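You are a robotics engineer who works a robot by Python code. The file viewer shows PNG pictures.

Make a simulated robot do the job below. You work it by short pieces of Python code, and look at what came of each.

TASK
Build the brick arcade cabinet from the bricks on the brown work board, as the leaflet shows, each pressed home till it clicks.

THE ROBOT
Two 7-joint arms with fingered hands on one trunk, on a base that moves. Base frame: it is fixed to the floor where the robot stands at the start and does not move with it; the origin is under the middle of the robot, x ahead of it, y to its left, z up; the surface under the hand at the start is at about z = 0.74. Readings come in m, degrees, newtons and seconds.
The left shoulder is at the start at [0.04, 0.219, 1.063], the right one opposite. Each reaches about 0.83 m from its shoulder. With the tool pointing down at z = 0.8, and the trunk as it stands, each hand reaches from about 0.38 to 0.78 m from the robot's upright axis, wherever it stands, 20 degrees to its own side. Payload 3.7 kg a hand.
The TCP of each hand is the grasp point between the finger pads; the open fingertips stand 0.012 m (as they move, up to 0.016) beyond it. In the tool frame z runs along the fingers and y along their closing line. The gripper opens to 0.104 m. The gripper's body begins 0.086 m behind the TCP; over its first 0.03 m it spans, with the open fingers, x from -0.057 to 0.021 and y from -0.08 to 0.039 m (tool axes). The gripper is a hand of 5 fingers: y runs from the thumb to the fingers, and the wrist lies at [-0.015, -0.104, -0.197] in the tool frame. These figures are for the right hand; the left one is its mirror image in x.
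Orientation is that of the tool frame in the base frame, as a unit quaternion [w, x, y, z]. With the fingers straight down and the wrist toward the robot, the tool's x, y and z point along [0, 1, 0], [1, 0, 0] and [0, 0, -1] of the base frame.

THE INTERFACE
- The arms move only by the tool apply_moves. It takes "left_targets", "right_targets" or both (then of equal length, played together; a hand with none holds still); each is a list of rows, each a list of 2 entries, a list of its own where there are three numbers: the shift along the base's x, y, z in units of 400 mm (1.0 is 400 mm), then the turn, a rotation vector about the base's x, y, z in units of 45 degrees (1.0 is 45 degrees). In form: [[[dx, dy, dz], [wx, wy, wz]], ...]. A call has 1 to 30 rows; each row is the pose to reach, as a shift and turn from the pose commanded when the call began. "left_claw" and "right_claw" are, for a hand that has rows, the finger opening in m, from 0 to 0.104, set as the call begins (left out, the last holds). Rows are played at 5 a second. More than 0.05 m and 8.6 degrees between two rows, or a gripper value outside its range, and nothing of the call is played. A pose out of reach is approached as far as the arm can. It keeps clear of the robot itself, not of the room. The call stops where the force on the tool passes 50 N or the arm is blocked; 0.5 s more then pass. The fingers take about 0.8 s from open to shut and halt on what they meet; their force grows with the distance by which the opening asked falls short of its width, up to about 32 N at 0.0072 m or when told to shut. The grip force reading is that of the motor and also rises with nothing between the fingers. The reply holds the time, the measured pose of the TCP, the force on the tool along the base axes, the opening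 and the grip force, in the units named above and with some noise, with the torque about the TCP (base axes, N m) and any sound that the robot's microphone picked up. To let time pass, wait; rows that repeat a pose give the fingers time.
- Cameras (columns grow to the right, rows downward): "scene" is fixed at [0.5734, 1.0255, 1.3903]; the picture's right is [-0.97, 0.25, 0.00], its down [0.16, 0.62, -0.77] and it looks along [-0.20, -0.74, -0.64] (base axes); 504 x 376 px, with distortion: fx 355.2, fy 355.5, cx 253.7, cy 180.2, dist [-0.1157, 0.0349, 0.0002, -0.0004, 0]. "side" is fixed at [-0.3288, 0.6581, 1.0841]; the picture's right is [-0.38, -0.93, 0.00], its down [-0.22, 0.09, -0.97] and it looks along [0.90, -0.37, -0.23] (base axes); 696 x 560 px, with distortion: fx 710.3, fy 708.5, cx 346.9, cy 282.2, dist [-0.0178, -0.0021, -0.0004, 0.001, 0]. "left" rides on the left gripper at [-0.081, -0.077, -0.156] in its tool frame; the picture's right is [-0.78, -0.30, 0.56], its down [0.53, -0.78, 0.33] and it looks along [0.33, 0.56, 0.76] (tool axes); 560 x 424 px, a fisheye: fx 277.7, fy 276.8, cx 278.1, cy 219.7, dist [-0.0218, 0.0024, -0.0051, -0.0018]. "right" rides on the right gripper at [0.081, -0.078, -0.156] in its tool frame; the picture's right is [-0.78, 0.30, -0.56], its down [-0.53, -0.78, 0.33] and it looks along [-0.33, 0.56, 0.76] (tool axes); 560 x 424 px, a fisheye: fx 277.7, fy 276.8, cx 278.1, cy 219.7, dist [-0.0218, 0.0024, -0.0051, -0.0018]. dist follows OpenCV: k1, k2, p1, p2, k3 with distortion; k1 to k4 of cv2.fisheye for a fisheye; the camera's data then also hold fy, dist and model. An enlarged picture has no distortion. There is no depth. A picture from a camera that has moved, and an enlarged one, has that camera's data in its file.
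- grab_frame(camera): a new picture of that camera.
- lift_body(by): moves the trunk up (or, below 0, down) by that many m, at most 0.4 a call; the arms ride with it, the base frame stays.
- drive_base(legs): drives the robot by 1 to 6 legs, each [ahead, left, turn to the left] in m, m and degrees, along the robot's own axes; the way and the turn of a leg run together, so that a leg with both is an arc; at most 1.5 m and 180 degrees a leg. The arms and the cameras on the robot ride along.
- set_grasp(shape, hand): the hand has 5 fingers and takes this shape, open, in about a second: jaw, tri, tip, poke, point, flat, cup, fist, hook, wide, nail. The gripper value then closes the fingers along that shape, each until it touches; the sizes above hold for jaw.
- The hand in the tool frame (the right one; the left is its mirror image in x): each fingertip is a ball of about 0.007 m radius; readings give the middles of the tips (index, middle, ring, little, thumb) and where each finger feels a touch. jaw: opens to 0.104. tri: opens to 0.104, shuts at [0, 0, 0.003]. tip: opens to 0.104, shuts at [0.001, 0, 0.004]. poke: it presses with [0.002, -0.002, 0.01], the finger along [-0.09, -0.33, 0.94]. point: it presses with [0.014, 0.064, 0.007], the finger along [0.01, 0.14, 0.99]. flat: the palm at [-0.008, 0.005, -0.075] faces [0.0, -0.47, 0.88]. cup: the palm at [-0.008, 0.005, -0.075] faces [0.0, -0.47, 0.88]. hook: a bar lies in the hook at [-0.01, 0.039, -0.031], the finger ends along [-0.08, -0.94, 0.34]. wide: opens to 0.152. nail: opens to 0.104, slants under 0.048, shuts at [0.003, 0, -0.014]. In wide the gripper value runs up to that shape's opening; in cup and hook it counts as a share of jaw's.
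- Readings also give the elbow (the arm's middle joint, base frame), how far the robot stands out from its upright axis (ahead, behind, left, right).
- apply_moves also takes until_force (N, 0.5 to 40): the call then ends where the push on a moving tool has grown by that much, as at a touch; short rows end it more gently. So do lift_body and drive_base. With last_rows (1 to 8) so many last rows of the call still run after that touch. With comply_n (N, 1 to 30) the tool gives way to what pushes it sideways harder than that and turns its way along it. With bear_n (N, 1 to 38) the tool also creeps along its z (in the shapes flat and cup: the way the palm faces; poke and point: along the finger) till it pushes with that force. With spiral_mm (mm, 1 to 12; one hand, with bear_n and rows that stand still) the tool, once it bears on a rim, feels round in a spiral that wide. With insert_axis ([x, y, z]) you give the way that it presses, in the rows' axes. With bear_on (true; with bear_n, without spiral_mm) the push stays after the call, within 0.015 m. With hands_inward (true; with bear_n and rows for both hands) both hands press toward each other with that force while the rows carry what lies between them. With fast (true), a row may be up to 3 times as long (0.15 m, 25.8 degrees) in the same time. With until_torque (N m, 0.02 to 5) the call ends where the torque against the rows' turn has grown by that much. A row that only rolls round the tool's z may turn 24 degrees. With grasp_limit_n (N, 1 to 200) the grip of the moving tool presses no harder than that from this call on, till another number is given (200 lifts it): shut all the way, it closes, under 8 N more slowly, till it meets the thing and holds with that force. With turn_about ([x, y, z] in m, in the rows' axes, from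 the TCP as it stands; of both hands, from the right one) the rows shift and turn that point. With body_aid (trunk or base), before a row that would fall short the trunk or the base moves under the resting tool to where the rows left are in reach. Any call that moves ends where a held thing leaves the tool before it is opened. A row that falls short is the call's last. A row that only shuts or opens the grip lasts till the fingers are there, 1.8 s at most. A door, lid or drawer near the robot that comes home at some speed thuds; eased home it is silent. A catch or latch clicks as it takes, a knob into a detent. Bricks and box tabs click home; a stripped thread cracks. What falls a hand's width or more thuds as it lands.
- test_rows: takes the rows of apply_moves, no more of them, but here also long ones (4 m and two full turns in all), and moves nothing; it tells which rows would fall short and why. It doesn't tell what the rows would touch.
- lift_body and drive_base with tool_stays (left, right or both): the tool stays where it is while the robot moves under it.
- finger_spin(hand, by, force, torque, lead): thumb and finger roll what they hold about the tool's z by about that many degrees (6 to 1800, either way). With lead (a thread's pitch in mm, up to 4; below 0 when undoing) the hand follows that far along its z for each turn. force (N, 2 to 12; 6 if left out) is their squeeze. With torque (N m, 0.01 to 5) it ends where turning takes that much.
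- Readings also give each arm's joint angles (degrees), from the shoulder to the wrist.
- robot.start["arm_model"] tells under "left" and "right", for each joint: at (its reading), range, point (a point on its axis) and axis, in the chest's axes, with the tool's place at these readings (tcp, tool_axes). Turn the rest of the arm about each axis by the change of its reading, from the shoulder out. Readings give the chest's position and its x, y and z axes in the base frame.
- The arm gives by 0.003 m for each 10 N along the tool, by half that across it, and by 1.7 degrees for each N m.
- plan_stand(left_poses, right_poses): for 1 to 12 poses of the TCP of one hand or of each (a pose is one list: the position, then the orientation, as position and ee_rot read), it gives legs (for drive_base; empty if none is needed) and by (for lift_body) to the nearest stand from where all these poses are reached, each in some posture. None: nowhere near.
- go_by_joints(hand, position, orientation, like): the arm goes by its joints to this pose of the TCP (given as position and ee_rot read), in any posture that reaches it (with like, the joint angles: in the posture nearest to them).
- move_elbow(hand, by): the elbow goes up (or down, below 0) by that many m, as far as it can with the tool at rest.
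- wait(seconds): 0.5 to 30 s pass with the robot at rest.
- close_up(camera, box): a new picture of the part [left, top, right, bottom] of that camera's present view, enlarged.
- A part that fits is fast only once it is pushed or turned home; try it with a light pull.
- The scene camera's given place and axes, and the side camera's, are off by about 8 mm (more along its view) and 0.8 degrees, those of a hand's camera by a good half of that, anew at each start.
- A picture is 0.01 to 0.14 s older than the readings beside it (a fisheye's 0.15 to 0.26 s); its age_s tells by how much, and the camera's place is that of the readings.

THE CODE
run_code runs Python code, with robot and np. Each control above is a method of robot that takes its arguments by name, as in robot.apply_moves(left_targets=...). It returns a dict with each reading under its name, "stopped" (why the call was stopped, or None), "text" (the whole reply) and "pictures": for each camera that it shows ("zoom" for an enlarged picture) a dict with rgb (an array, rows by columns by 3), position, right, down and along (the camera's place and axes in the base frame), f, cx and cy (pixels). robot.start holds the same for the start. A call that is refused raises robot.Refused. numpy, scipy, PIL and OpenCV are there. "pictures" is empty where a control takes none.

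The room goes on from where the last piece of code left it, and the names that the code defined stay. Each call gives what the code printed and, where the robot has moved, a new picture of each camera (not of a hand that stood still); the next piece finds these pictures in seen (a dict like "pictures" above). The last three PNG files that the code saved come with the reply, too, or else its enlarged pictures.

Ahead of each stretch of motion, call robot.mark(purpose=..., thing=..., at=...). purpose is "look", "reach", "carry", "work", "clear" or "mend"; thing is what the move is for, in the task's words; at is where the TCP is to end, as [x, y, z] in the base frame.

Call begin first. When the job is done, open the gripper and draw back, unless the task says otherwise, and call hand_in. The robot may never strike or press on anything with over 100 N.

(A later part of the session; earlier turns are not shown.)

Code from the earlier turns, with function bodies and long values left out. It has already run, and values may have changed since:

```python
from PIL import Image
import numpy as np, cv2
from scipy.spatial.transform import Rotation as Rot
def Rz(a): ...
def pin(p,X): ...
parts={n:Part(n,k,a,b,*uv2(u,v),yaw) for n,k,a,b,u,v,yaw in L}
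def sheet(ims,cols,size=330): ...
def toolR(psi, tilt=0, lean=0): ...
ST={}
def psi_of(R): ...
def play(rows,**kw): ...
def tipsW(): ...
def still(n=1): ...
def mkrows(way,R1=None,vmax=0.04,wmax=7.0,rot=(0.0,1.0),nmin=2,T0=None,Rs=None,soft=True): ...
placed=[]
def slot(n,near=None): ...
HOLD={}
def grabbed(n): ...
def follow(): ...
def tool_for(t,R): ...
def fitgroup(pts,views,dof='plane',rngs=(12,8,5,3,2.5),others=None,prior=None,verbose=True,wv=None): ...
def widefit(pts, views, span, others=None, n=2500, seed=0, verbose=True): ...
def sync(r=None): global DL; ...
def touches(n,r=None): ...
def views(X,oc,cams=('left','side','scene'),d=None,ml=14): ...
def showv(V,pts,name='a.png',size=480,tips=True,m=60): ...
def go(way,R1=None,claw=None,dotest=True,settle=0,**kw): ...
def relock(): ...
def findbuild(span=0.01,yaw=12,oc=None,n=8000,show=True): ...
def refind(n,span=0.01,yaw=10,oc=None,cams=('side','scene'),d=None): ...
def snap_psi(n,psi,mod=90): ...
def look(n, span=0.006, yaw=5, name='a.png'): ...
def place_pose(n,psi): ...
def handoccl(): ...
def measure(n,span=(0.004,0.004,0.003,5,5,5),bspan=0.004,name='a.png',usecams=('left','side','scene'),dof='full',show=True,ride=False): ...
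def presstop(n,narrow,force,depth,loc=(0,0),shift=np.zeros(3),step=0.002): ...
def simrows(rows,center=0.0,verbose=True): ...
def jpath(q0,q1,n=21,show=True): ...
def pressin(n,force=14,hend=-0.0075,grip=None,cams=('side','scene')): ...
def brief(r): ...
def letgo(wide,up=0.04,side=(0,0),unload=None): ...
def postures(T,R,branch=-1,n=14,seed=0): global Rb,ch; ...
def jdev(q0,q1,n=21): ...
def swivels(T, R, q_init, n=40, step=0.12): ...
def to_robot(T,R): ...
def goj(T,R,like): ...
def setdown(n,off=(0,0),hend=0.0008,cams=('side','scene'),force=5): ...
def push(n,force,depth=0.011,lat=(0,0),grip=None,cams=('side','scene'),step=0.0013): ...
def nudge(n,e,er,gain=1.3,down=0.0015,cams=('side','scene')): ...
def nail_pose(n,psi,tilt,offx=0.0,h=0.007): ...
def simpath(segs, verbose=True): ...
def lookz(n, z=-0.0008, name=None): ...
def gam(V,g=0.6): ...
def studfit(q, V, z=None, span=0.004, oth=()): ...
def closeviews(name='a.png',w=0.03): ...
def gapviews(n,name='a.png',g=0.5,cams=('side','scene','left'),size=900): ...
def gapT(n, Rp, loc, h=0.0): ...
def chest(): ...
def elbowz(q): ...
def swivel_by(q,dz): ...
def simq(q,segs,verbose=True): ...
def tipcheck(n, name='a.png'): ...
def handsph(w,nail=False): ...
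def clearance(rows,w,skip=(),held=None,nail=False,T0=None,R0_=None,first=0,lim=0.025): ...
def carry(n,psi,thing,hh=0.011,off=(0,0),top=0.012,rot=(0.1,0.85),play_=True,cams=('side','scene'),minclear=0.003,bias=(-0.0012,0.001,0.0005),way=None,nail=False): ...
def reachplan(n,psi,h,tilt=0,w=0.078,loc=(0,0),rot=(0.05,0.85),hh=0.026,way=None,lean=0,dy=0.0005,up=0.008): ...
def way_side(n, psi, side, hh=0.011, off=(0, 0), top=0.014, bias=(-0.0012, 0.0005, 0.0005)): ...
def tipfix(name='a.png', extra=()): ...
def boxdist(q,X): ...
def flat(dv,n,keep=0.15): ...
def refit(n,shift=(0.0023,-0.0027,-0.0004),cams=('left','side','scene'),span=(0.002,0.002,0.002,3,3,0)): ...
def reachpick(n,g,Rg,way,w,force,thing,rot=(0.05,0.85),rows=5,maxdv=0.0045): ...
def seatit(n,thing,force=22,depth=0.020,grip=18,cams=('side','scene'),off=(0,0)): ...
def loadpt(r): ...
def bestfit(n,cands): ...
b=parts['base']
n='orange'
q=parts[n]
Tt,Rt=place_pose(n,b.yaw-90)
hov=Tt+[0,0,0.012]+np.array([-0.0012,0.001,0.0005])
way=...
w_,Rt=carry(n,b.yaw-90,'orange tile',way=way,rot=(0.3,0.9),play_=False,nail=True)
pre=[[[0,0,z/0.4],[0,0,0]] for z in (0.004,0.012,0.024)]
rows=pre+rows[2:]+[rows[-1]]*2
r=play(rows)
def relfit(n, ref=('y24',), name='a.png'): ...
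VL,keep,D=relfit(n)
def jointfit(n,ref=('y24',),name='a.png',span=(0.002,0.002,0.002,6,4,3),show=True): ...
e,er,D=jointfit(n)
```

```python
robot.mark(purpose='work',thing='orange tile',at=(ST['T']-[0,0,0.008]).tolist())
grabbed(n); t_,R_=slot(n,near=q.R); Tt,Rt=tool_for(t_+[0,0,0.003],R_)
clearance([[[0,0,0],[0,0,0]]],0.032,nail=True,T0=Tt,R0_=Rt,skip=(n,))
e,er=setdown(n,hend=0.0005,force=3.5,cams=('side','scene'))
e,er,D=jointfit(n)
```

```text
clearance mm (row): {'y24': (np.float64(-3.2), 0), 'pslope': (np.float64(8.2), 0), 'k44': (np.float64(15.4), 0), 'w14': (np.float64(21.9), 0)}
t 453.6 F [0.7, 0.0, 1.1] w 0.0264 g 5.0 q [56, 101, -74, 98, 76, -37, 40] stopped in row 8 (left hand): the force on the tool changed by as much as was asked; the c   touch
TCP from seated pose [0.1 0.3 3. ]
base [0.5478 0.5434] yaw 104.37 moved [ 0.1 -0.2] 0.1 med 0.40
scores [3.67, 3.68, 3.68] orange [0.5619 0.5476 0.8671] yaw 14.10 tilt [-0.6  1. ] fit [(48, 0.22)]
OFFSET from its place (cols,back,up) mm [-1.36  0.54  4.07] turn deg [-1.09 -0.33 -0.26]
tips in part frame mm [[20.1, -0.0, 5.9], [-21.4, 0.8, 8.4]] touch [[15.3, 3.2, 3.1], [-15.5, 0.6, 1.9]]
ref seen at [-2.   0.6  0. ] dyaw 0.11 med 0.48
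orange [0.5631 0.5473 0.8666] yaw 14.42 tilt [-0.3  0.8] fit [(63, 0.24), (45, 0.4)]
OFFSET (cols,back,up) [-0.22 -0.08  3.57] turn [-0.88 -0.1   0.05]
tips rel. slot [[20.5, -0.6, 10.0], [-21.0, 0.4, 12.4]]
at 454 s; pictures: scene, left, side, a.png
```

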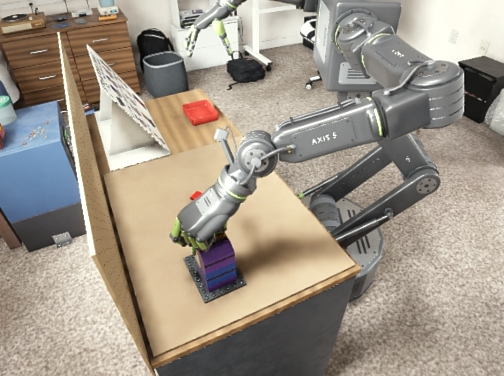

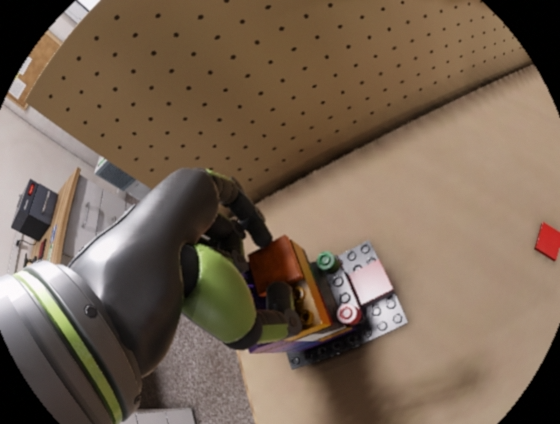

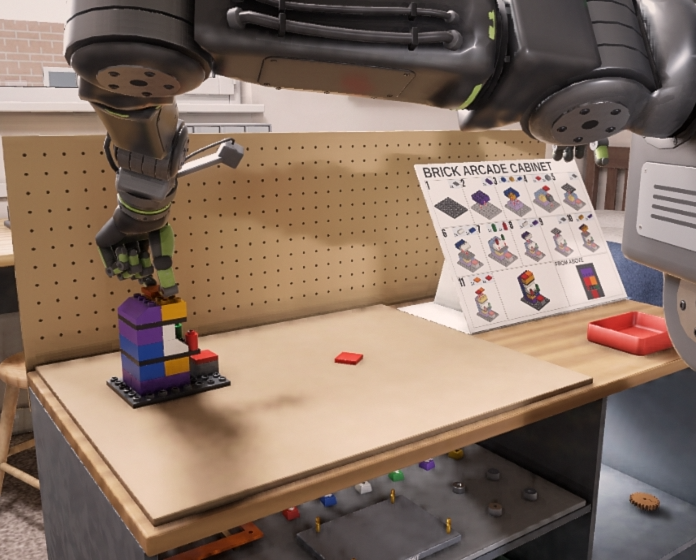

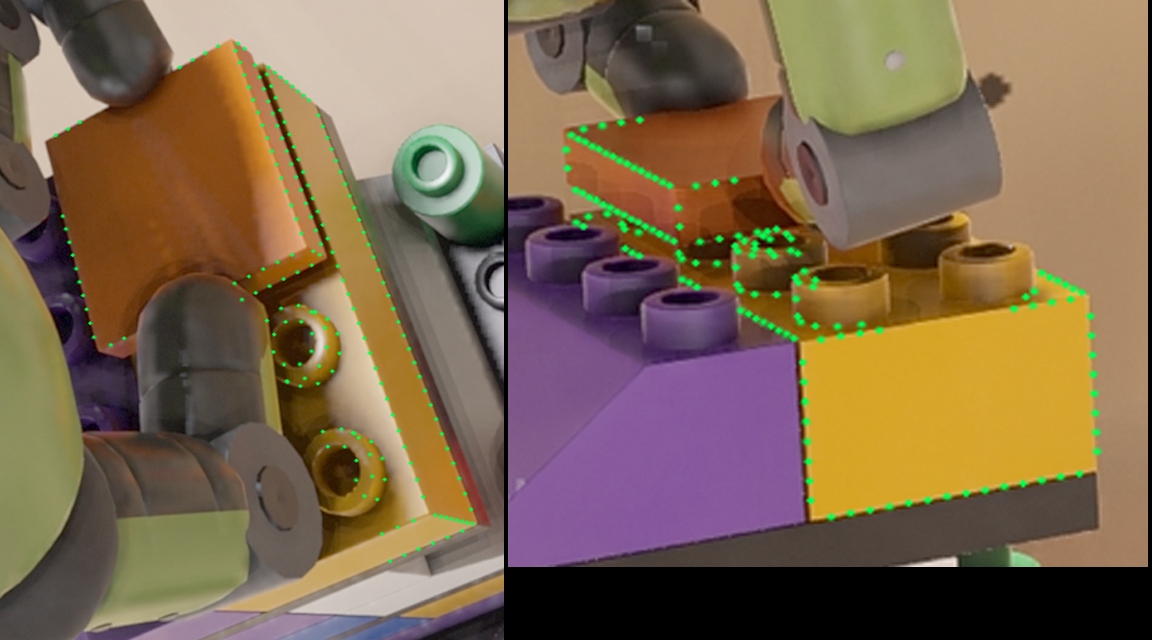

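```python
robot.mark(purpose='work',thing='orange tile',at=(ST['T']+[0,0,-0.004]).tolist())
rows=[[[0,0,z/0.4],[0,0,0]] for z in (0.0003,0.0015,0.006,0.0095,0.0095)]
r=play(rows,left_claw=0.040,grasp_limit_n=200); sync()
print(r['stopped'],ST['left_fingertips'][0],ST['left_fingertips'][4])
t_,R_=slot(n,near=q.R); Rm=parts['base'].R@Rz(-np.pi/2)
tw=((tipsW()[[0,4]]-D-t_)@Rm*1000); print(tw.round(1))
assert tw[:,2].min()>17.8 and ST['left_gripper_force']<1
r=play(still(2),left_claw=0.007); sync()
print(ST['left_fingertips'][0],ST['left_fingertips'][4])
e,er,D=jointfit(n)
```

```text
t 455.4 F [-0.3, 1.2, -0.6] w 0.0411 g 0.1 q [57, 101, -73, 98, 76, -38, 40]    
None [-0.002, 0.0278, -0.0136] [-0.0021, -0.0291, -0.0153]
[[ 29.1   0.8  19. ]
 [-27.7   0.   20.7]]
t 457.0 F [-0.4, 0.3, -0.5] w 0.0069 g 0.0 q [57, 101, -73, 98, 76, -38, 40]    
[-0.0039, 0.0112, -0.0133] [-0.0035, -0.0113, -0.0156]
ref seen at [-1.9  0.9  0. ] dyaw -0.02 med 0.47
orange [0.5649 0.5477 0.8643] yaw 14.00 tilt [-0.3 -6.8] fit [(46, 0.52), (49, 0.58)]
OFFSET (cols,back,up) [ 1.62 -0.14  1.28] turn [ 6.5  -1.98 -0.26]
tips rel. slot [[12.5, -1.7, 18.9], [-10.0, -1.4, 21.2]]
at 457 s; pictures: scene, left, side, a.png
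```

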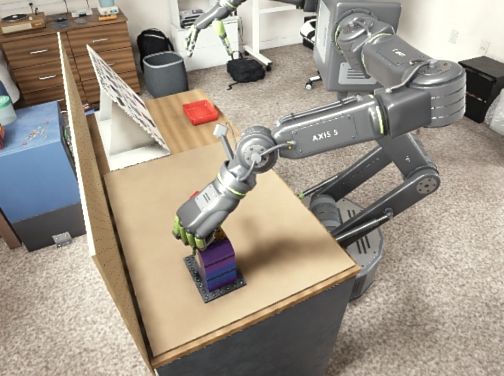

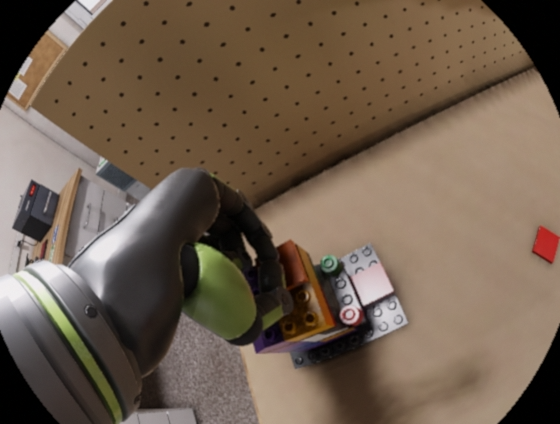

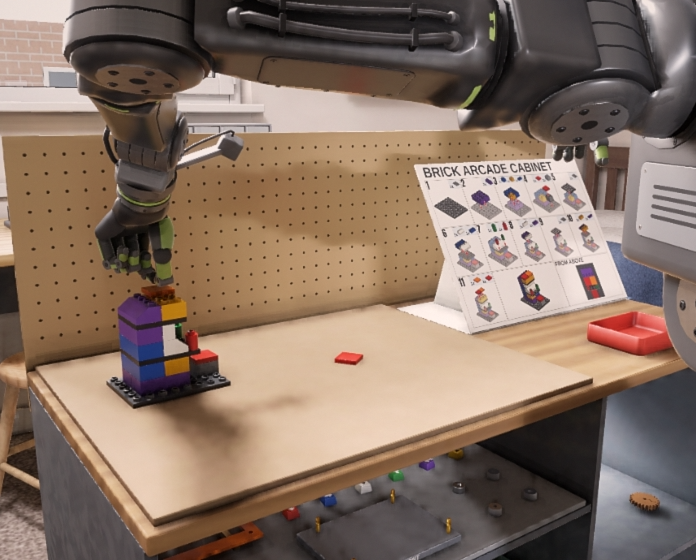

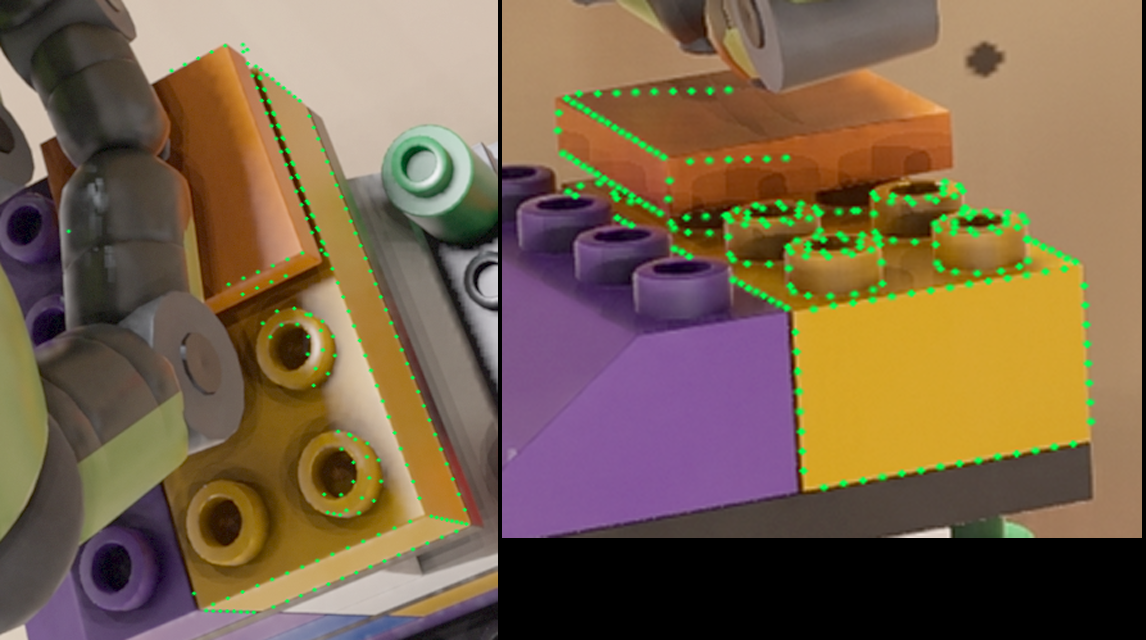

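```python
q.t=t_+[0,0,0.0035]; q.R=R_.copy()
e,er,D=jointfit(n,span=(0.0005,0.0005,0.0005,0.5,0.5,0.5))
```

```text
ref seen at [-1.9  0.9  0. ] dyaw -0.03 med 0.45
orange [0.5632 0.5474 0.8666] yaw 14.41 tilt [-0.6  0.5] fit [(50, 0.95), (56, 0.39)]
OFFSET (cols,back,up) [-0.16 -0.01  3.61] turn [-0.64 -0.46  0.04]
tips rel. slot [[12.5, -1.7, 18.9], [-10.0, -1.4, 21.2]]
at 457 s; pictures: a.png
```

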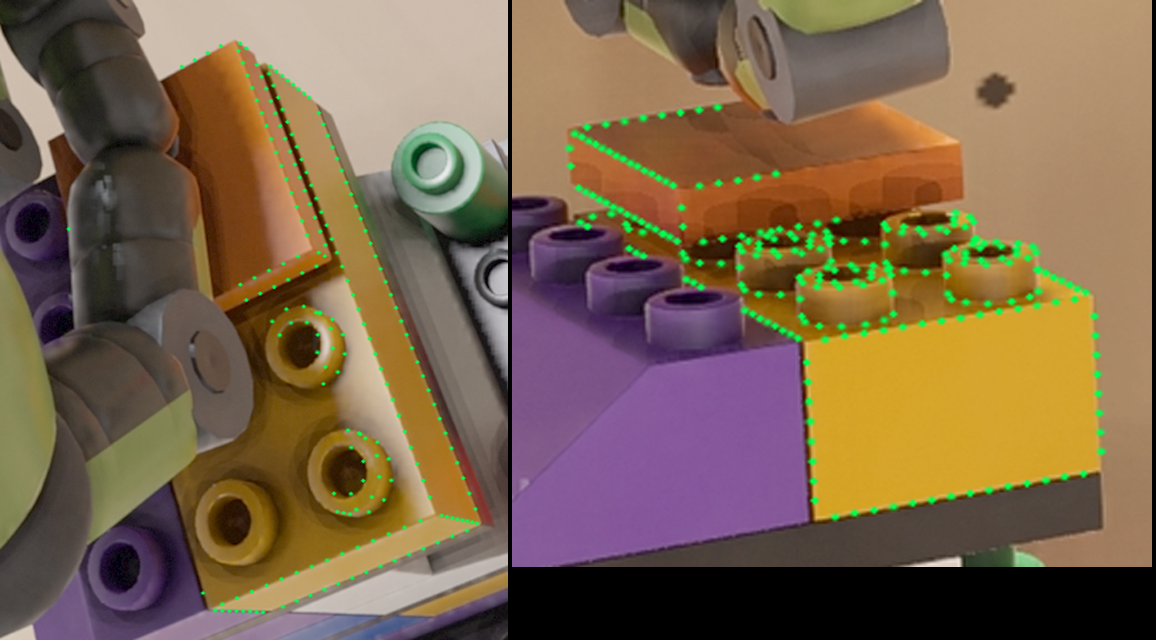

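```python
lat=Rm@np.array([-0.0018,0.0014,0])
rows=[]
for i in range(1,14):
    f=min(1,i/1.5); z=-(0.0005+0.0018*(i-1))
    rows.append([((lat*f+[0,0,z])/0.4).tolist(),[0,0,0]])
r=play(rows,until_force=16); sync(); print(r['text'][:300]); print('click' in r['text'])
print(ST['left_fingertips'][0],ST['left_fingertips'][4],ST['left_touch'])
print(((tipsW()[[0,4]]-D-t_)@Rm*1000).round(1))
X=np.array([t_+[a,c,d] for a in(-0.045,0.03) for c in(-0.025,0.025) for d in(-0.012,0.02)])
def bright(X,cams=('left','side','scene'),gm=0.65,name='a.png',size=660):
    V=gam(views(X,None,cams,ml=4),gm); ims=[]
    for z,zz,_ in V:
        im=z['rgb'].copy(); uv=pin(zz,X); lo=np.maximum(uv.min(0)-5,0).astype(int); hi=(uv.max(0)+5).astype(int); im=im[lo[1]:hi[1],lo[0]:hi[0]]
        sc=size/max(im.shape[:2]); ims.append(cv2.resize(im,None,fx=sc,fy=sc,interpolation=cv2.INTER_CUBIC))
    Image.fromarray(sheet(ims,len(ims),size)).save(name)
bright(X,('left','side'))
```

```text
t 460.1 F [2.5, 0.1, 5.7] w 0.0071 g 0.0 q [56, 101, -74, 98, 75, -36, 41] stopped in row 13 (left hand): the force on the tool changed by as much as was asked; the  ['heard: click']  touch
clock: 460.1
left_position: [0.5599, 0.5517, 0.8656]
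left_ee_rot: [0.052, 0.605, 0.794, -0.034]
left_force: [2.5, 0.1, 5.7]
left_wrist_torque: [-0.02, -0.01, 0.02]
left_grip_width: 0.0071
left_gripper_force: 0.0
left_shape: nail
left_fingertips: [[-0.0028, 0.0114, -0.0134], [0.0079, -0.0035, -0.0477
True
[-0.0028, 0.0114, -0.0134] [-0.003, -0.0107, -0.014] [[-0.0018, 0.0108, -0.0062], None, None, None, [0.001, -0.0053, -0.0071]]
[[ 12.    0.9  13.6]
 [-10.1   0.3  14. ]]
at 460 s; pictures: scene, left, side, a.png
```

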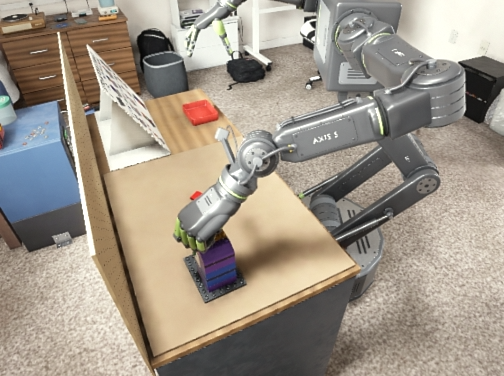

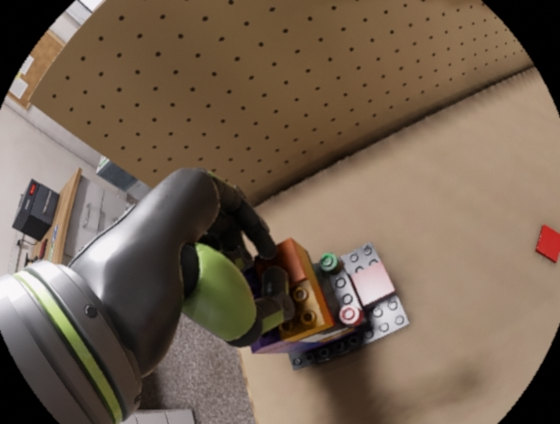

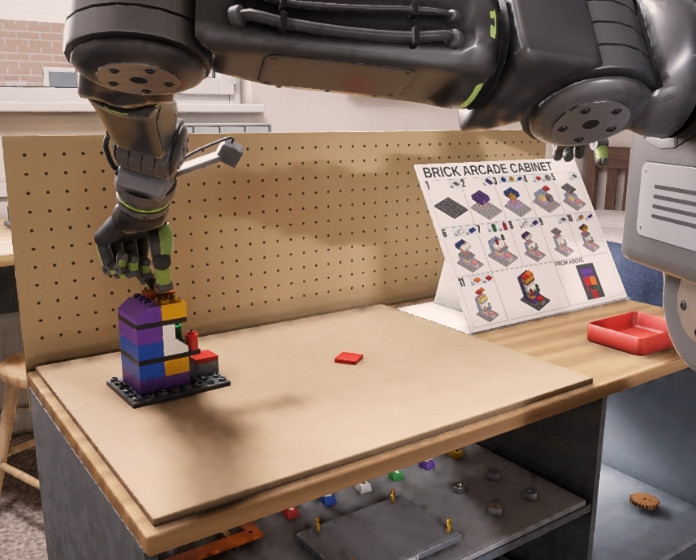

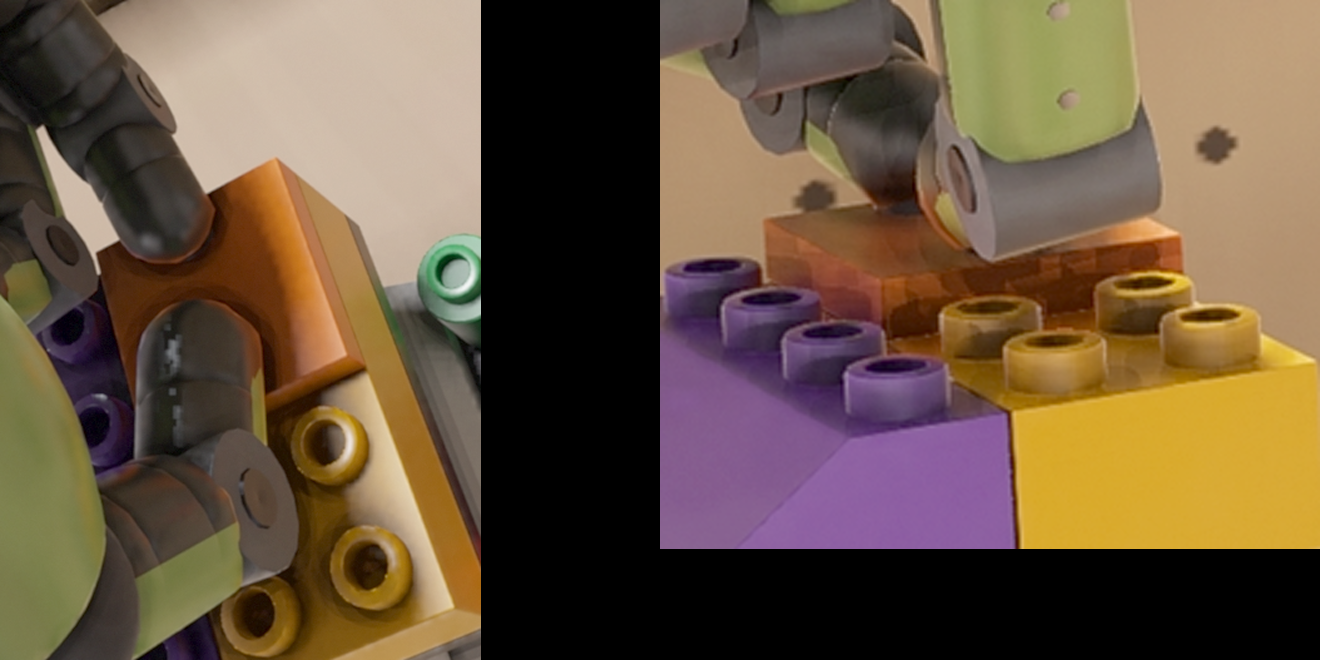

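```python
placed.append('orange'); relock()
n='redB'; q=parts[n]; V=refind(n,0.004,4); showv(V,[q],tips=False)
psi=snap_psi(n,-42); Rg=toolR(psi,0); mid=np.array([-0.0009,-0.0005,-0.0139]); g=q.t+[0,0,0.007]-Rg@mid; hov=g+[0,0,0.022]
T1=ST['T']+[0,0,0.016]; d=hov-T1; print(T1,g,psi)
way=[np.r_[(T1+0.2*d)[:2],T1[2]+0.004],np.r_[(T1+0.55*d)[:2],T1[2]-0.02],np.r_[(T1+0.93*d)[:2],hov[2]+0.03],hov]
rot=(0.12,0.9)
rows=mkrows(way,Rg,rot=rot,T0=T1,Rs=ST['R']); print(len(rows)); clearance(rows,0.042,nail=True,T0=T1)
t_,R_=slot(n,near=Rz(np.radians(14))); Rt_=toolR(b.yaw-180,-7); T_=t_+[0,0,0.0036+0.007]-Rt_@mid; hv=T_+[0,0,0.009]
d2=hv-g
way2=[g+[0,0.002,0.025],np.r_[(g+0.35*d2)[:2],g[2]+0.8*d2[2]],np.r_[(g+0.8*d2)[:2],hv[2]+0.014],hv]
simq(ST['left_joint angles'],[([T1],ST['R'],{}),(way,Rg,dict(rot=rot)),([g],Rg,{}),(way2,Rt_,dict(rot=(0.1,0.85))),([T_],Rt_,{})])
clearance([[[0,0,0],[0,0,0]]],0.032,nail=True,T0=T_,R0_=Rt_,skip=(n,))
```

```text
redB [0.5499 0.293  0.7478] yaw 47.05 tilt [0. 0.] fit [(81, 0.26), (13, 0.1)]
   moved [0.2 0. ] -0.3
[0.56166246 0.55023217 0.87883008] [0.55085095 0.29330229 0.74088644] -42.9494039176537
17
clearance mm (row): {'y24': (np.float64(17.3), 0), 'redB': (np.float64(18.4), 16), 'orange': (np.float64(19.1), 0), 'pslope': (np.float64(24.6), 0)}
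   5 rows; end q [ 56. 101. -72.  98.  77. -38.  39.] elbow [0.17 0.59 1.15] err 0.0 j6 max -37 max step 1.0
   17 rows; end q [ 51.  75. -75. 104.  73. -33.   2.] elbow [0.28 0.55 1.06] err 0.0 j6 max -33 max step 7.0
   5 rows; end q [ 49.  73. -76. 101.  72. -31.   2.] elbow [0.28 0.55 1.06] err 0.0 j6 max -31 max step 1.0
   14 rows; end q [ 61.  80. -65.  53. 126. -90. -89.] elbow [0.26 0.56 1.09] err 0.0 j6 max -31 max step 19.0
   4 rows; end q [ 60.  79. -66.  53. 126. -89. -89.] elbow [0.27 0.56 1.09] err 0.0 j6 max -89 max step 0.0
clearance mm (row): {'pslope': (np.float64(-0.5), 0), 'y24': (np.float64(4.5), 0), 'orange': (np.float64(5.5), 0), 'k44': (np.float64(15.3), 0), 'p2': (np.float64(21.6), 0)}
at 460 s; pictures: a.png
```

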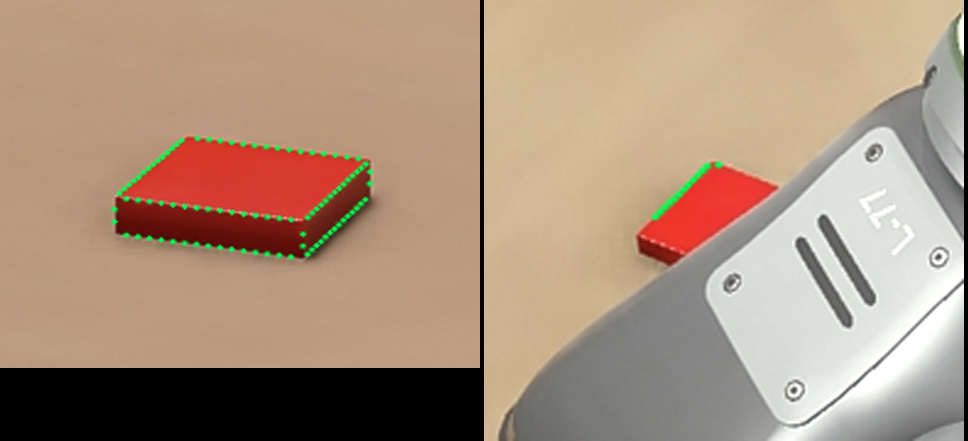

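```python
am=robot.start['arm_model']['left']
js=am['joints'] if isinstance(am,dict) and 'joints' in am else am
try: print([j['range'] for j in js])
except Exception as ex: print(am)
for ps0,ps1 in [(-42.9,b.yaw-180),(47.1,b.yaw)]:
    Rg_=toolR(ps0,0); g_=q.t+[0,0,0.007]-Rg_@mid; hov_=g_+[0,0,0.022]; d=hov_-T1
    w1=[np.r_[(T1+0.2*d)[:2],T1[2]+0.004],np.r_[(T1+0.55*d)[:2],T1[2]-0.02],np.r_[(T1+0.93*d)[:2],hov_[2]+0.03],hov_]
    Rt_=toolR(ps1,-7); T_=t_+[0,0,0.0036+0.007]-Rt_@mid; hv=T_+[0,0,0.009]; d2=hv-g_
    w2=[g_+[0,0.002,0.025],np.r_[(g_+0.35*d2)[:2],g_[2]+0.8*d2[2]],np.r_[(g_+0.8*d2)[:2],hv[2]+0.014],hv]
    print(ps0,ps1)
    simq(ST['left_joint angles'],[([T1],ST['R'],{}),(w1,Rg_,dict(rot=rot)),([g_],Rg_,{}),(w2,Rt_,dict(rot=(0.1,0.85))),([T_-[0,0,0.01]],Rt_,{})])
    clearance([[[0,0,0],[0,0,0]]],0.032,nail=True,T0=T_,R0_=Rt_,skip=(n,))
    # the robot's own test of the whole chain
    def rw(T,R): return [((T-ST['T'])/0.4).tolist(),(np.degrees(Rot.from_matrix(R@ST['R'].T).as_rotvec())/45).tolist()]
    tr=robot.test_rows(left_targets=[rw(T1,ST['R']),rw(w1[1],toolR((14+ps0)/2,-3)),rw(hov_,Rg_),rw(g_,Rg_),rw(w2[1],toolR((ps0+ps1)/2,-3)),rw(hv,Rt_),rw(T_-[0,0,0.012],Rt_)])
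    print(tr['text'][:600])
```

```text
{'at': [16.38, 96.86, 17.89, 101.37, 95.71, -85.93, 13.34], 'range': [[-66.0, 170.0], [-23.0, 147.0], [-147.0, 147.0], [2.0, 144.0], [-164.0, 164.0], [-115.0, 115.0], [-172.0, 172.0]], 'point': [[0.039, 0.1483, 0.0009], [0.039, 0.2168, 0.0011], [0.0358, 0.3113, 0.0122], [0.0448, 0.5309, 0.0494], [0.124, 0.5284, 0.1033], [0.2866, 0.4821, 0.2084], [0.3198, 0.4822, 0.1645]], 'axis': [[0.0, -1.0, -0.0022], [0.9591, -0.0006, 0.283], [0.0338, -0.9926, -0.1167], [0.562, 0.1155, -0.819], [-0.8169, 0.2329, -0.5277], [-0.1851, -0.9723, -0.1426], [-0.6029, -0.0022, 0.7978]], 'slides': [False, False, False, False, False, False, False], 'tcp': [0.3913, 0.4677, 0.0112], 'tool_axes': [[0.001, 1.0, 0.0036], [1.0, -0.001, 0.0014], [0.0014, 0.0036, -1.0]]}
-42.9 -75.63443879663635
   5 rows; end q [ 56. 101. -72.  98.  77. -38.  39.] elbow [0.17 0.59 1.15] err 0.0 j6 max -37 max step 1.0
   17 rows; end q [ 51.  75. -75. 104.  73. -33.   3.] elbow [0.28 0.55 1.06] err 0.0 j6 max -33 max step 7.0
   5 rows; end q [ 49.  73. -76. 101.  71. -31.   3.] elbow [0.28 0.55 1.06] err 0.0 j6 max -31 max step 1.0
   14 rows; end q [ 61.  80. -65.  53. 126. -90. -89.] elbow [0.26 0.56 1.09] err 0.0 j6 max -31 max step 19.0
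   5 rows; end q [ 59.  79. -66.  52. 127. -88. -91.] elbow [0.27 0.56 1.09] err 0.0 j6 max -88 max step 1.0
clearance mm (row): {'pslope': (np.float64(-0.5), 0), 'y24': (np.float64(4.5), 0), 'orange': (np.float64(5.5), 0), 'k44': (np.float64(15.3), 0), 'p2': (np.float64(21.6), 0)}
every row is in reach
left fingertips at the last pose, as now bent (base frame): [[0.529, 0.528, 0.86], [0.541, 0.545, 0.892], [0.557, 0.553, 0.898], [0.568, 0.557, 0.904], [0.524, 0.549, 0.861]]
47.1 104.36556120336365
   5 rows; end q [ 56. 101. -72.  98.  77. -38.  39.] elbow [0.17 0.59 1.15] err 0.0 j6 max -37 max step 1.0
   14 rows; end q [ 53.  56. -75. 109.  32. -97. 114.] elbow [0.34 0.49 1.01] err 0.0 j6 max -39 max step 14.0
   5 rows; end q [ 51.  55. -76. 107.  30. -95. 115.] elbow [0.34 0.48 1.  ] err 0.0 j6 max -95 max step 1.0
   17 rows; end q [  60.   80.  -67.   98.   54. -106.  135.] elbow [0.26 0.56 1.09] err 0.0086 j6 max -95 max step 4.0
   5 rows; end q [  58.   79.  -68.   97.   53. -104.  137.] elbow [0.26 0.56 1.09] err 0.0 j6 max -104 max step 1.0
clearance mm (row): {'pslope': (np.float64(-1.0), 0), 'y24': (np.float64(4.5), 0), 'orange': (np.float64(9.4), 0), 'k44': (np.float64(18.2), 0), 'p2': (np.float64(24.6), 0)}
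every row is in reach
left fingertips at the last pose, as now bent (base frame): [[0.528, 0.552, 0.86], [0.517, 0.535, 0.892], [0.5, 0.527, 0.898], [0.489, 0.523, 0.904], [0.533, 0.53, 0.861]]
at 460 s; pictures: scene, side
```

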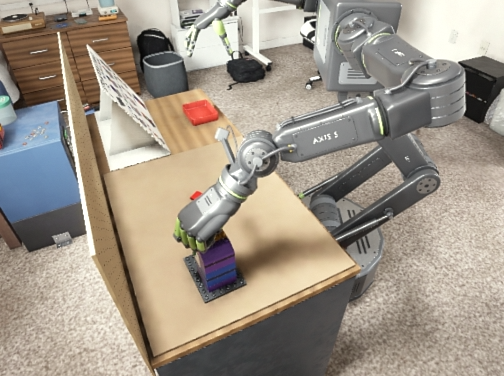

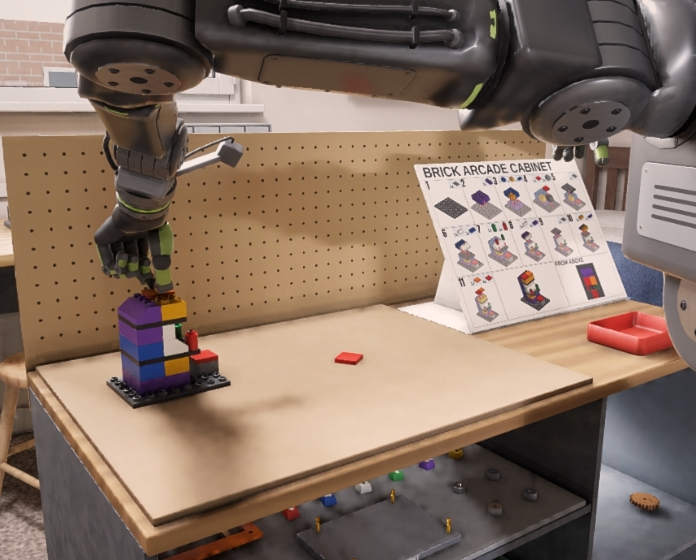

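```python
robot.mark(purpose='clear',thing='orange tile',at=T1.tolist())
r=play([[[0,0,z/0.4],[0,0,0]] for z in (0.003,0.009,0.016)]); sync()
assert ST['left_gripper_force']<1 and abs(ST['left_force'][2])<2.5
T1=ST['T'].copy(); d=hov-T1
way=[np.r_[(T1+0.2*d)[:2],T1[2]+0.004],np.r_[(T1+0.55*d)[:2],T1[2]-0.02],np.r_[(T1+0.93*d)[:2],hov[2]+0.03],hov]
out=clearance(mkrows(way,Rg,rot=rot),0.042,nail=True); assert min(v[0] for v in out.values())>0.005
robot.mark(purpose='reach',thing='red tile',at=g.tolist())
r=go(way,Rg,claw=0.042,rot=rot,settle=2)
print(ST['left_fingertips'])
dv,dyaw=look(n,name='b.png'); dv=flat(dv,n,0.4); print(dv*1000,dyaw)
VF=findbuild(0.004,3,oc=handoccl(),show=True)
```

```text
t 461.1 F [0.5, 0.0, -0.7] w 0.0082 g 0.1 q [56, 102, -72, 98, 78, -38, 38]    
clearance mm (row): {'y24': (np.float64(15.7), 0), 'orange': (np.float64(15.8), 0), 'redB': (np.float64(18.4), 16), 'pslope': (np.float64(23.3), 0)}
t 465.0 F [-0.1, 1.1, 1.0] w 0.0422 g 0.0 q [51, 76, -75, 105, 72, -34, 4]    
   T [0.5516 0.2922 0.7626] err mm [ 0.8 -1.1 -0.2] roterr [0.1  0.24 0.31] elbow [0.2729, 0.5548, 1.0674]
[[-0.0005, 0.0277, -0.0147], [0.0079, -0.0035, -0.0477], [0.0245, -0.0075, -0.0545], [0.036, -0.0087, -0.0619], [-0.0022, -0.0289, -0.0144]]
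fixed cams: moved [-0.  -0.1] -0.2 med 0.29
hand cam: part seen at [ 0.  -0.1  0.6] -0.3 med 0.15
[ 0.26826763 -0.12352771  0.23074573] -0.32481017550787783
base [0.5478 0.5435] yaw 104.32 moved [-0.  0.] -0.0 med 0.40
at 465 s; pictures: scene, left, side, b.png, a.png
```

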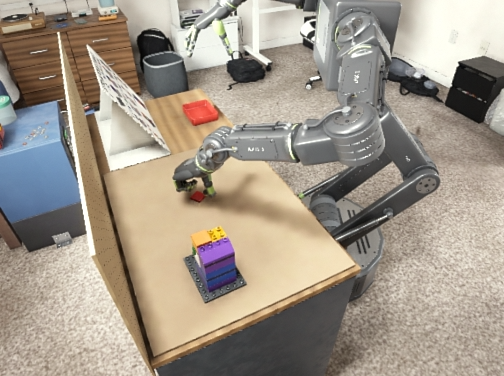

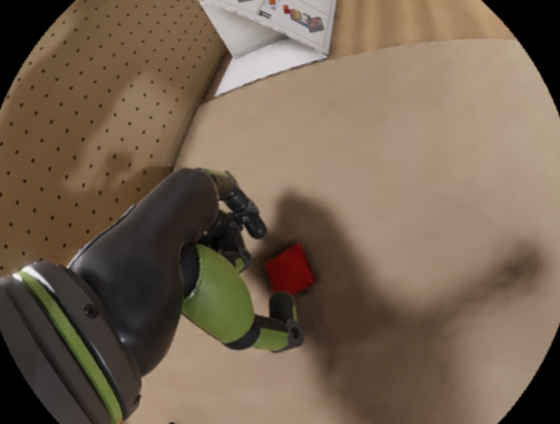

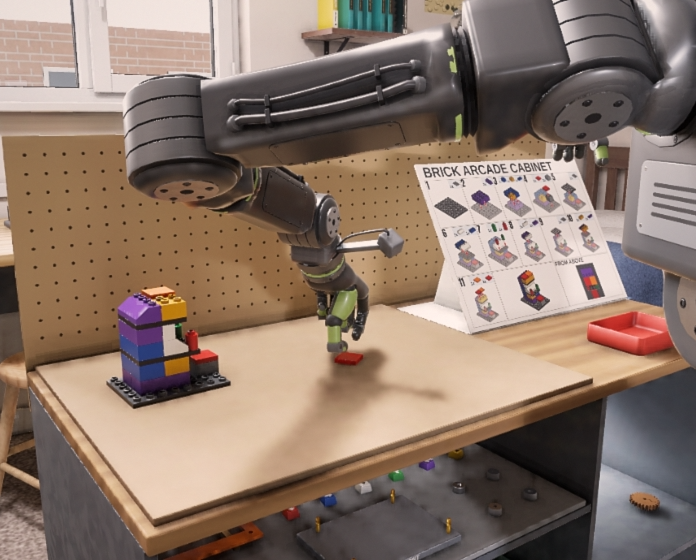

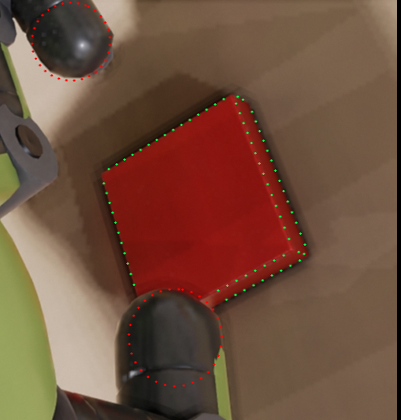

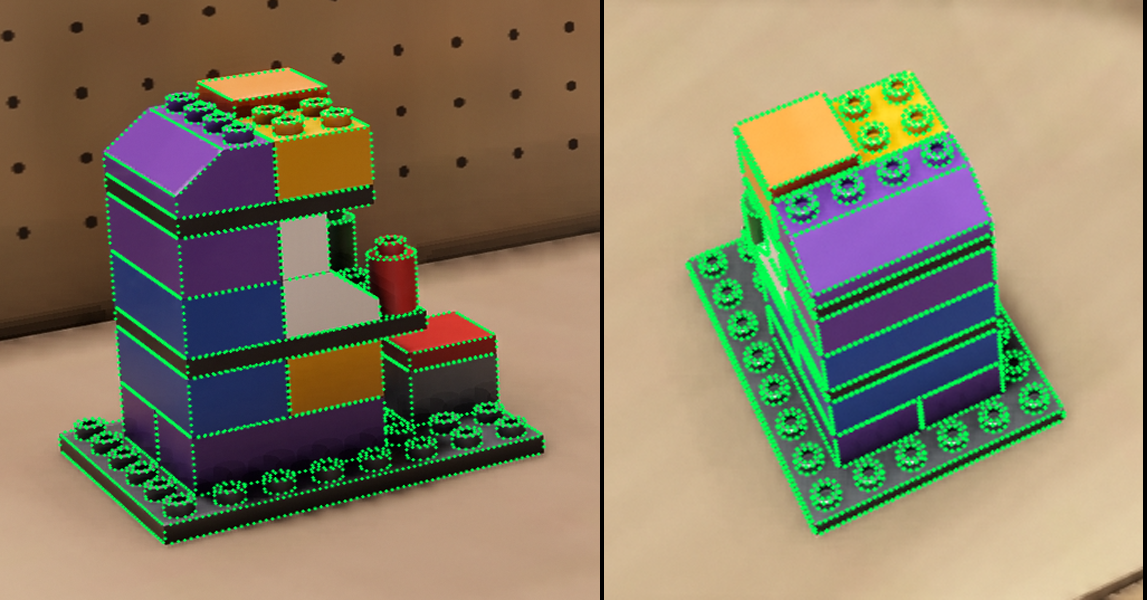

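```python
g,Rg=nail_pose(n,psi,0); g=g+dv*[1,1,0]; T0=ST['T'].copy(); d=g-T0; print(d*1000); assert np.abs(d[:2]).max()<0.004
rows=[]
for f,z in [(0.5,-0.005),(1,-0.010),(1,-0.0145),(1,d[2]+0.004),(1,d[2]+0.002),(1,d[2]+0.0005),(1,d[2]-0.001),(1,d[2]-0.002),(1,d[2]-0.003),(1,d[2]-0.004),(1,d[2]-0.005),(1,d[2]-0.006),(1,d[2]-0.007)]:
    rows.append([[d[0]*f/0.4,d[1]*f/0.4,z/0.4],[0,0,0]])
r=play(rows,until_force=3); sync()
tw=((tipsW()[[0,4]]-dv*[1,1,0]-q.t)@q.R*1000); print(tw.round(1))
assert r['stopped'], 'no touch'
assert tw[:,2].max()<9.8 and np.abs(tw.mean(0)[:2]).max()<2.5
r=play(still(5),left_claw=0.0,grasp_limit_n=5,bear_n=3); sync()
print(ST['left_fingertips'],ST['left_grip_width'],ST['left_gripper_force'],ST['left_touch'])
t_before=q.t.copy(); oc=handoccl(); q.t=t_before+dv*[1,1,0]
VL=gam(views(q.corners(),oc,('left',),ml=15),0.6)
widefit([q],VL,[0.003,0.003,0,0,0,6],n=4000,verbose=False); fitgroup([q],VL,'plane',rngs=(4,3,2.5))
touches(n); showv(VL,[q],size=600,m=60); grabbed(n)
```

```text
[ -0.11482747   1.19345048 -22.40817457]
t 467.6 F [0.1, 0.3, 2.7] w 0.0415 g 0.1 q [48, 74, -76, 102, 71, -31, 4] stopped in row 10 (left hand): the force on the tool changed by as much as was asked; the    touch
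[[  2.3 -27.9   7.6]
 [  1.2  28.9   7.1]]
t 469.9 F [1.0, 0.9, 2.6] w 0.0269 g 4.9 q [48, 74, -76, 102, 71, -31, 4]    touch
[[-0.0034, 0.0203, -0.0146], [0.008, -0.0027, -0.0572], [0.0247, -0.0054, -0.0634], [0.0368, -0.0057, -0.0692], [-0.0025, -0.022, -0.0154]] 0.0269 4.9 [[-0.0011, 0.0152, -0.01], None, None, None, [-0.0001, -0.0165, -0.0098]]
redB [0.5503 0.2945 0.7478] yaw 46.71 tilt [0. 0.] fit [(50, 0.5)]
tips in part frame mm [[-1.8, -21.3, 7.3], [-1.5, 21.0, 8.2]] touch [[0.5, -16.2, 2.7], [1.0, 15.6, 2.6]]
at 470 s; pictures: scene, left, side, a.png
```

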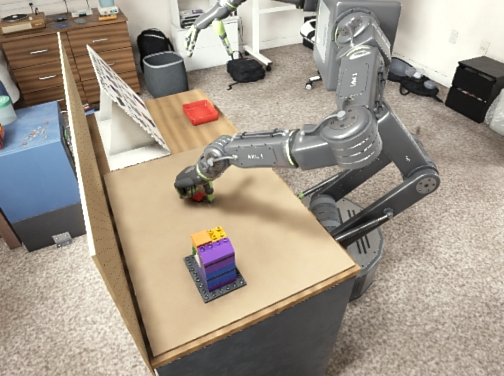

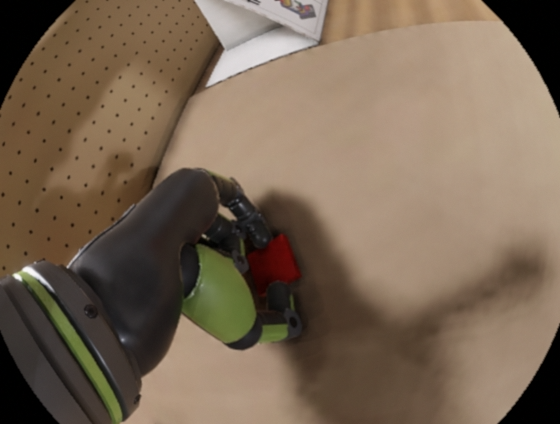

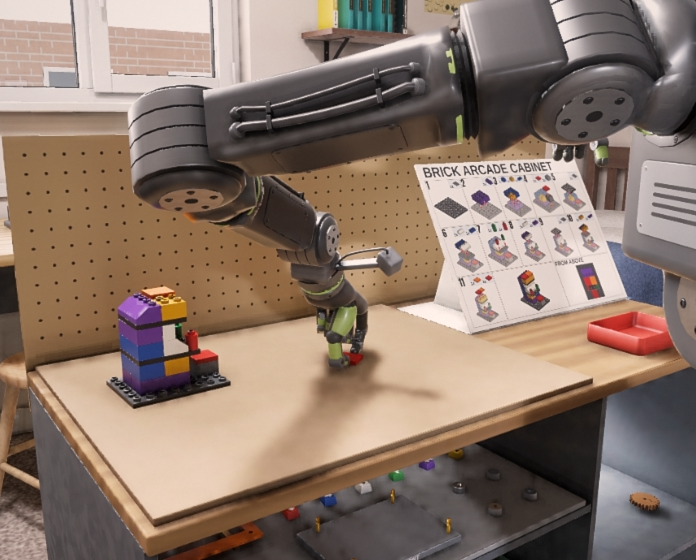

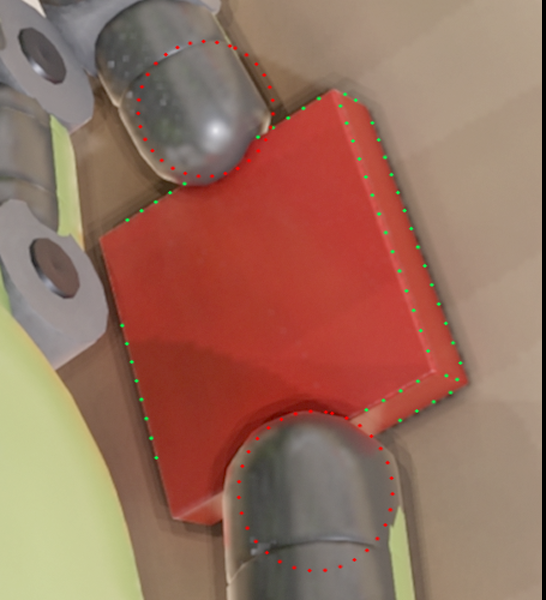

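```python
print(HOLD['t'],HOLD['R'].round(3))
Ry_=Rot.from_rotvec([0,np.radians(6.5),0]).as_matrix(); pv=HOLD['t']+np.array([0,0,-0.005])
HOLD['R']=Ry_@HOLD['R']; HOLD['t']=pv+Ry_@(HOLD['t']-pv)
Tt,Rt=place_pose(n,b.yaw-180); print(Tt,psi_of(Rt),Rt.round(3))
T0=ST['T'].copy(); hov=Tt+[0,0,0.013]+Rm@np.array([-0.002,0,0])+np.array([-0.0012,0.001,0.0005]); d=hov-T0
way=[T0+[0,0,0.024],np.r_[(T0+0.1*d)[:2],T0[2]+0.055],np.r_[(T0+0.42*d)[:2],T0[2]+0.88*d[2]],np.r_[(T0+0.8*d)[:2],hov[2]+0.012],np.r_[(T0+0.97*d)[:2],hov[2]+0.005],hov]
Tl=way[0]
rows=mkrows(way,Rt,rot=(0.12,0.88),vmax=0.032); print(np.round([np.array(r_[0])*400 for r_ in rows],1))
clearance(rows,0.030,held=n,first=2,nail=True); simrows(rows)
```

```text
[-0.0013171  -0.0009514  -0.00725668] [[ 1.     0.014 -0.001]
 [ 0.014 -1.    -0.002]
 [-0.001  0.002 -1.   ]]
[0.53247953 0.53857726 0.85567115] -74.84638548327905 [[ 0.959  0.261 -0.111]
 [ 0.26  -0.965 -0.028]
 [-0.115 -0.002 -0.993]]
[[  0.    0.    4.6]
 [  0.    0.   17.4]
 [ -0.7   7.6  38.9]
 [ -2.6  28.6  59.2]
 [ -4.6  50.1  78.8]
 [ -6.8  73.3  96.5]
 [ -9.1  98.4 111.3]
 [-11.5 125.2 122.8]
 [-14.1 152.5 132.8]
 [-16.7 180.8 139.5]
 [-19.3 209.8 139.7]
 [-21.2 229.5 135.9]
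 [-22.1 239.7 132.3]
 [-22.4 243.3 129.5]
 [-22.5 244.2 128.8]
 [-22.5 244.3 128.6]]
clearance mm (row): {'held-orange': (np.float64(8.0), 15), 'pslope': (np.float64(9.0), 15), 'held-y24': (np.float64(9.6), 15), 'held-pslope': (np.float64(9.8), 15), 'y24': (np.float64(10.8), 15), 'orange': (np.float64(15.3), 15), 'k44': (np.float64(24.8), 15)}
elbow z [1.06, 1.06, 1.08, 1.09, 1.1, 1.11, 1.11, 1.11, 1.11, 1.11, 1.11, 1.1, 1.1, 1.1, 1.1, 1.1] end [ 59.  82. -65.  57. 127. -88. -88.] maxerr 0.0
at 470 s; pictures: none, as the robot has not moved
```

```python
pre=[[[0,0,z/0.4],[0,0,0]] for z in (0.004,0.012,0.024)]
rows2=pre+rows[2:]+[rows[-1]]*2
robot.mark(purpose='carry',thing='red tile',at=Tt.tolist())
r=play(rows2)
if r['stopped']: print(r['text'])
sync(); follow(); print(ST['left_grip_width'],ST['left_gripper_force'],(ST['T']-hov)*1000)
VF=findbuild(0.002,2,oc=handoccl(),show=False)
e,er,D=jointfit(n,ref=('y24','pslope'),span=(0.003,0.003,0.002,6,6,3))
```

```text
t 473.9 F [0.4, -0.1, 0.0] w 0.0265 g 5.2 q [56, 82, -60, 57, 126, -88, -87]    touch
0.0265 5.2 [ 0.09977557 -1.63820868 -0.76334098]
base [0.5479 0.5434] yaw 104.39 moved [ 0.1 -0. ] 0.1 med 0.44
ref seen at [-0.5  0.2  0. ] dyaw -0.09 med 0.31
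redB [0.5299 0.5383 0.8737] yaw 14.71 tilt [-0.5 -2.2] fit [(56, 0.29), (61, 0.53)]
OFFSET (cols,back,up) [-2.74 -0.49 10.74] turn [ 2.05 -1.04  0.34]
tips rel. slot [[-4.4, -21.3, 19.2], [-3.9, 20.5, 21.0]]
at 474 s; pictures: scene, left, side, a.png
```

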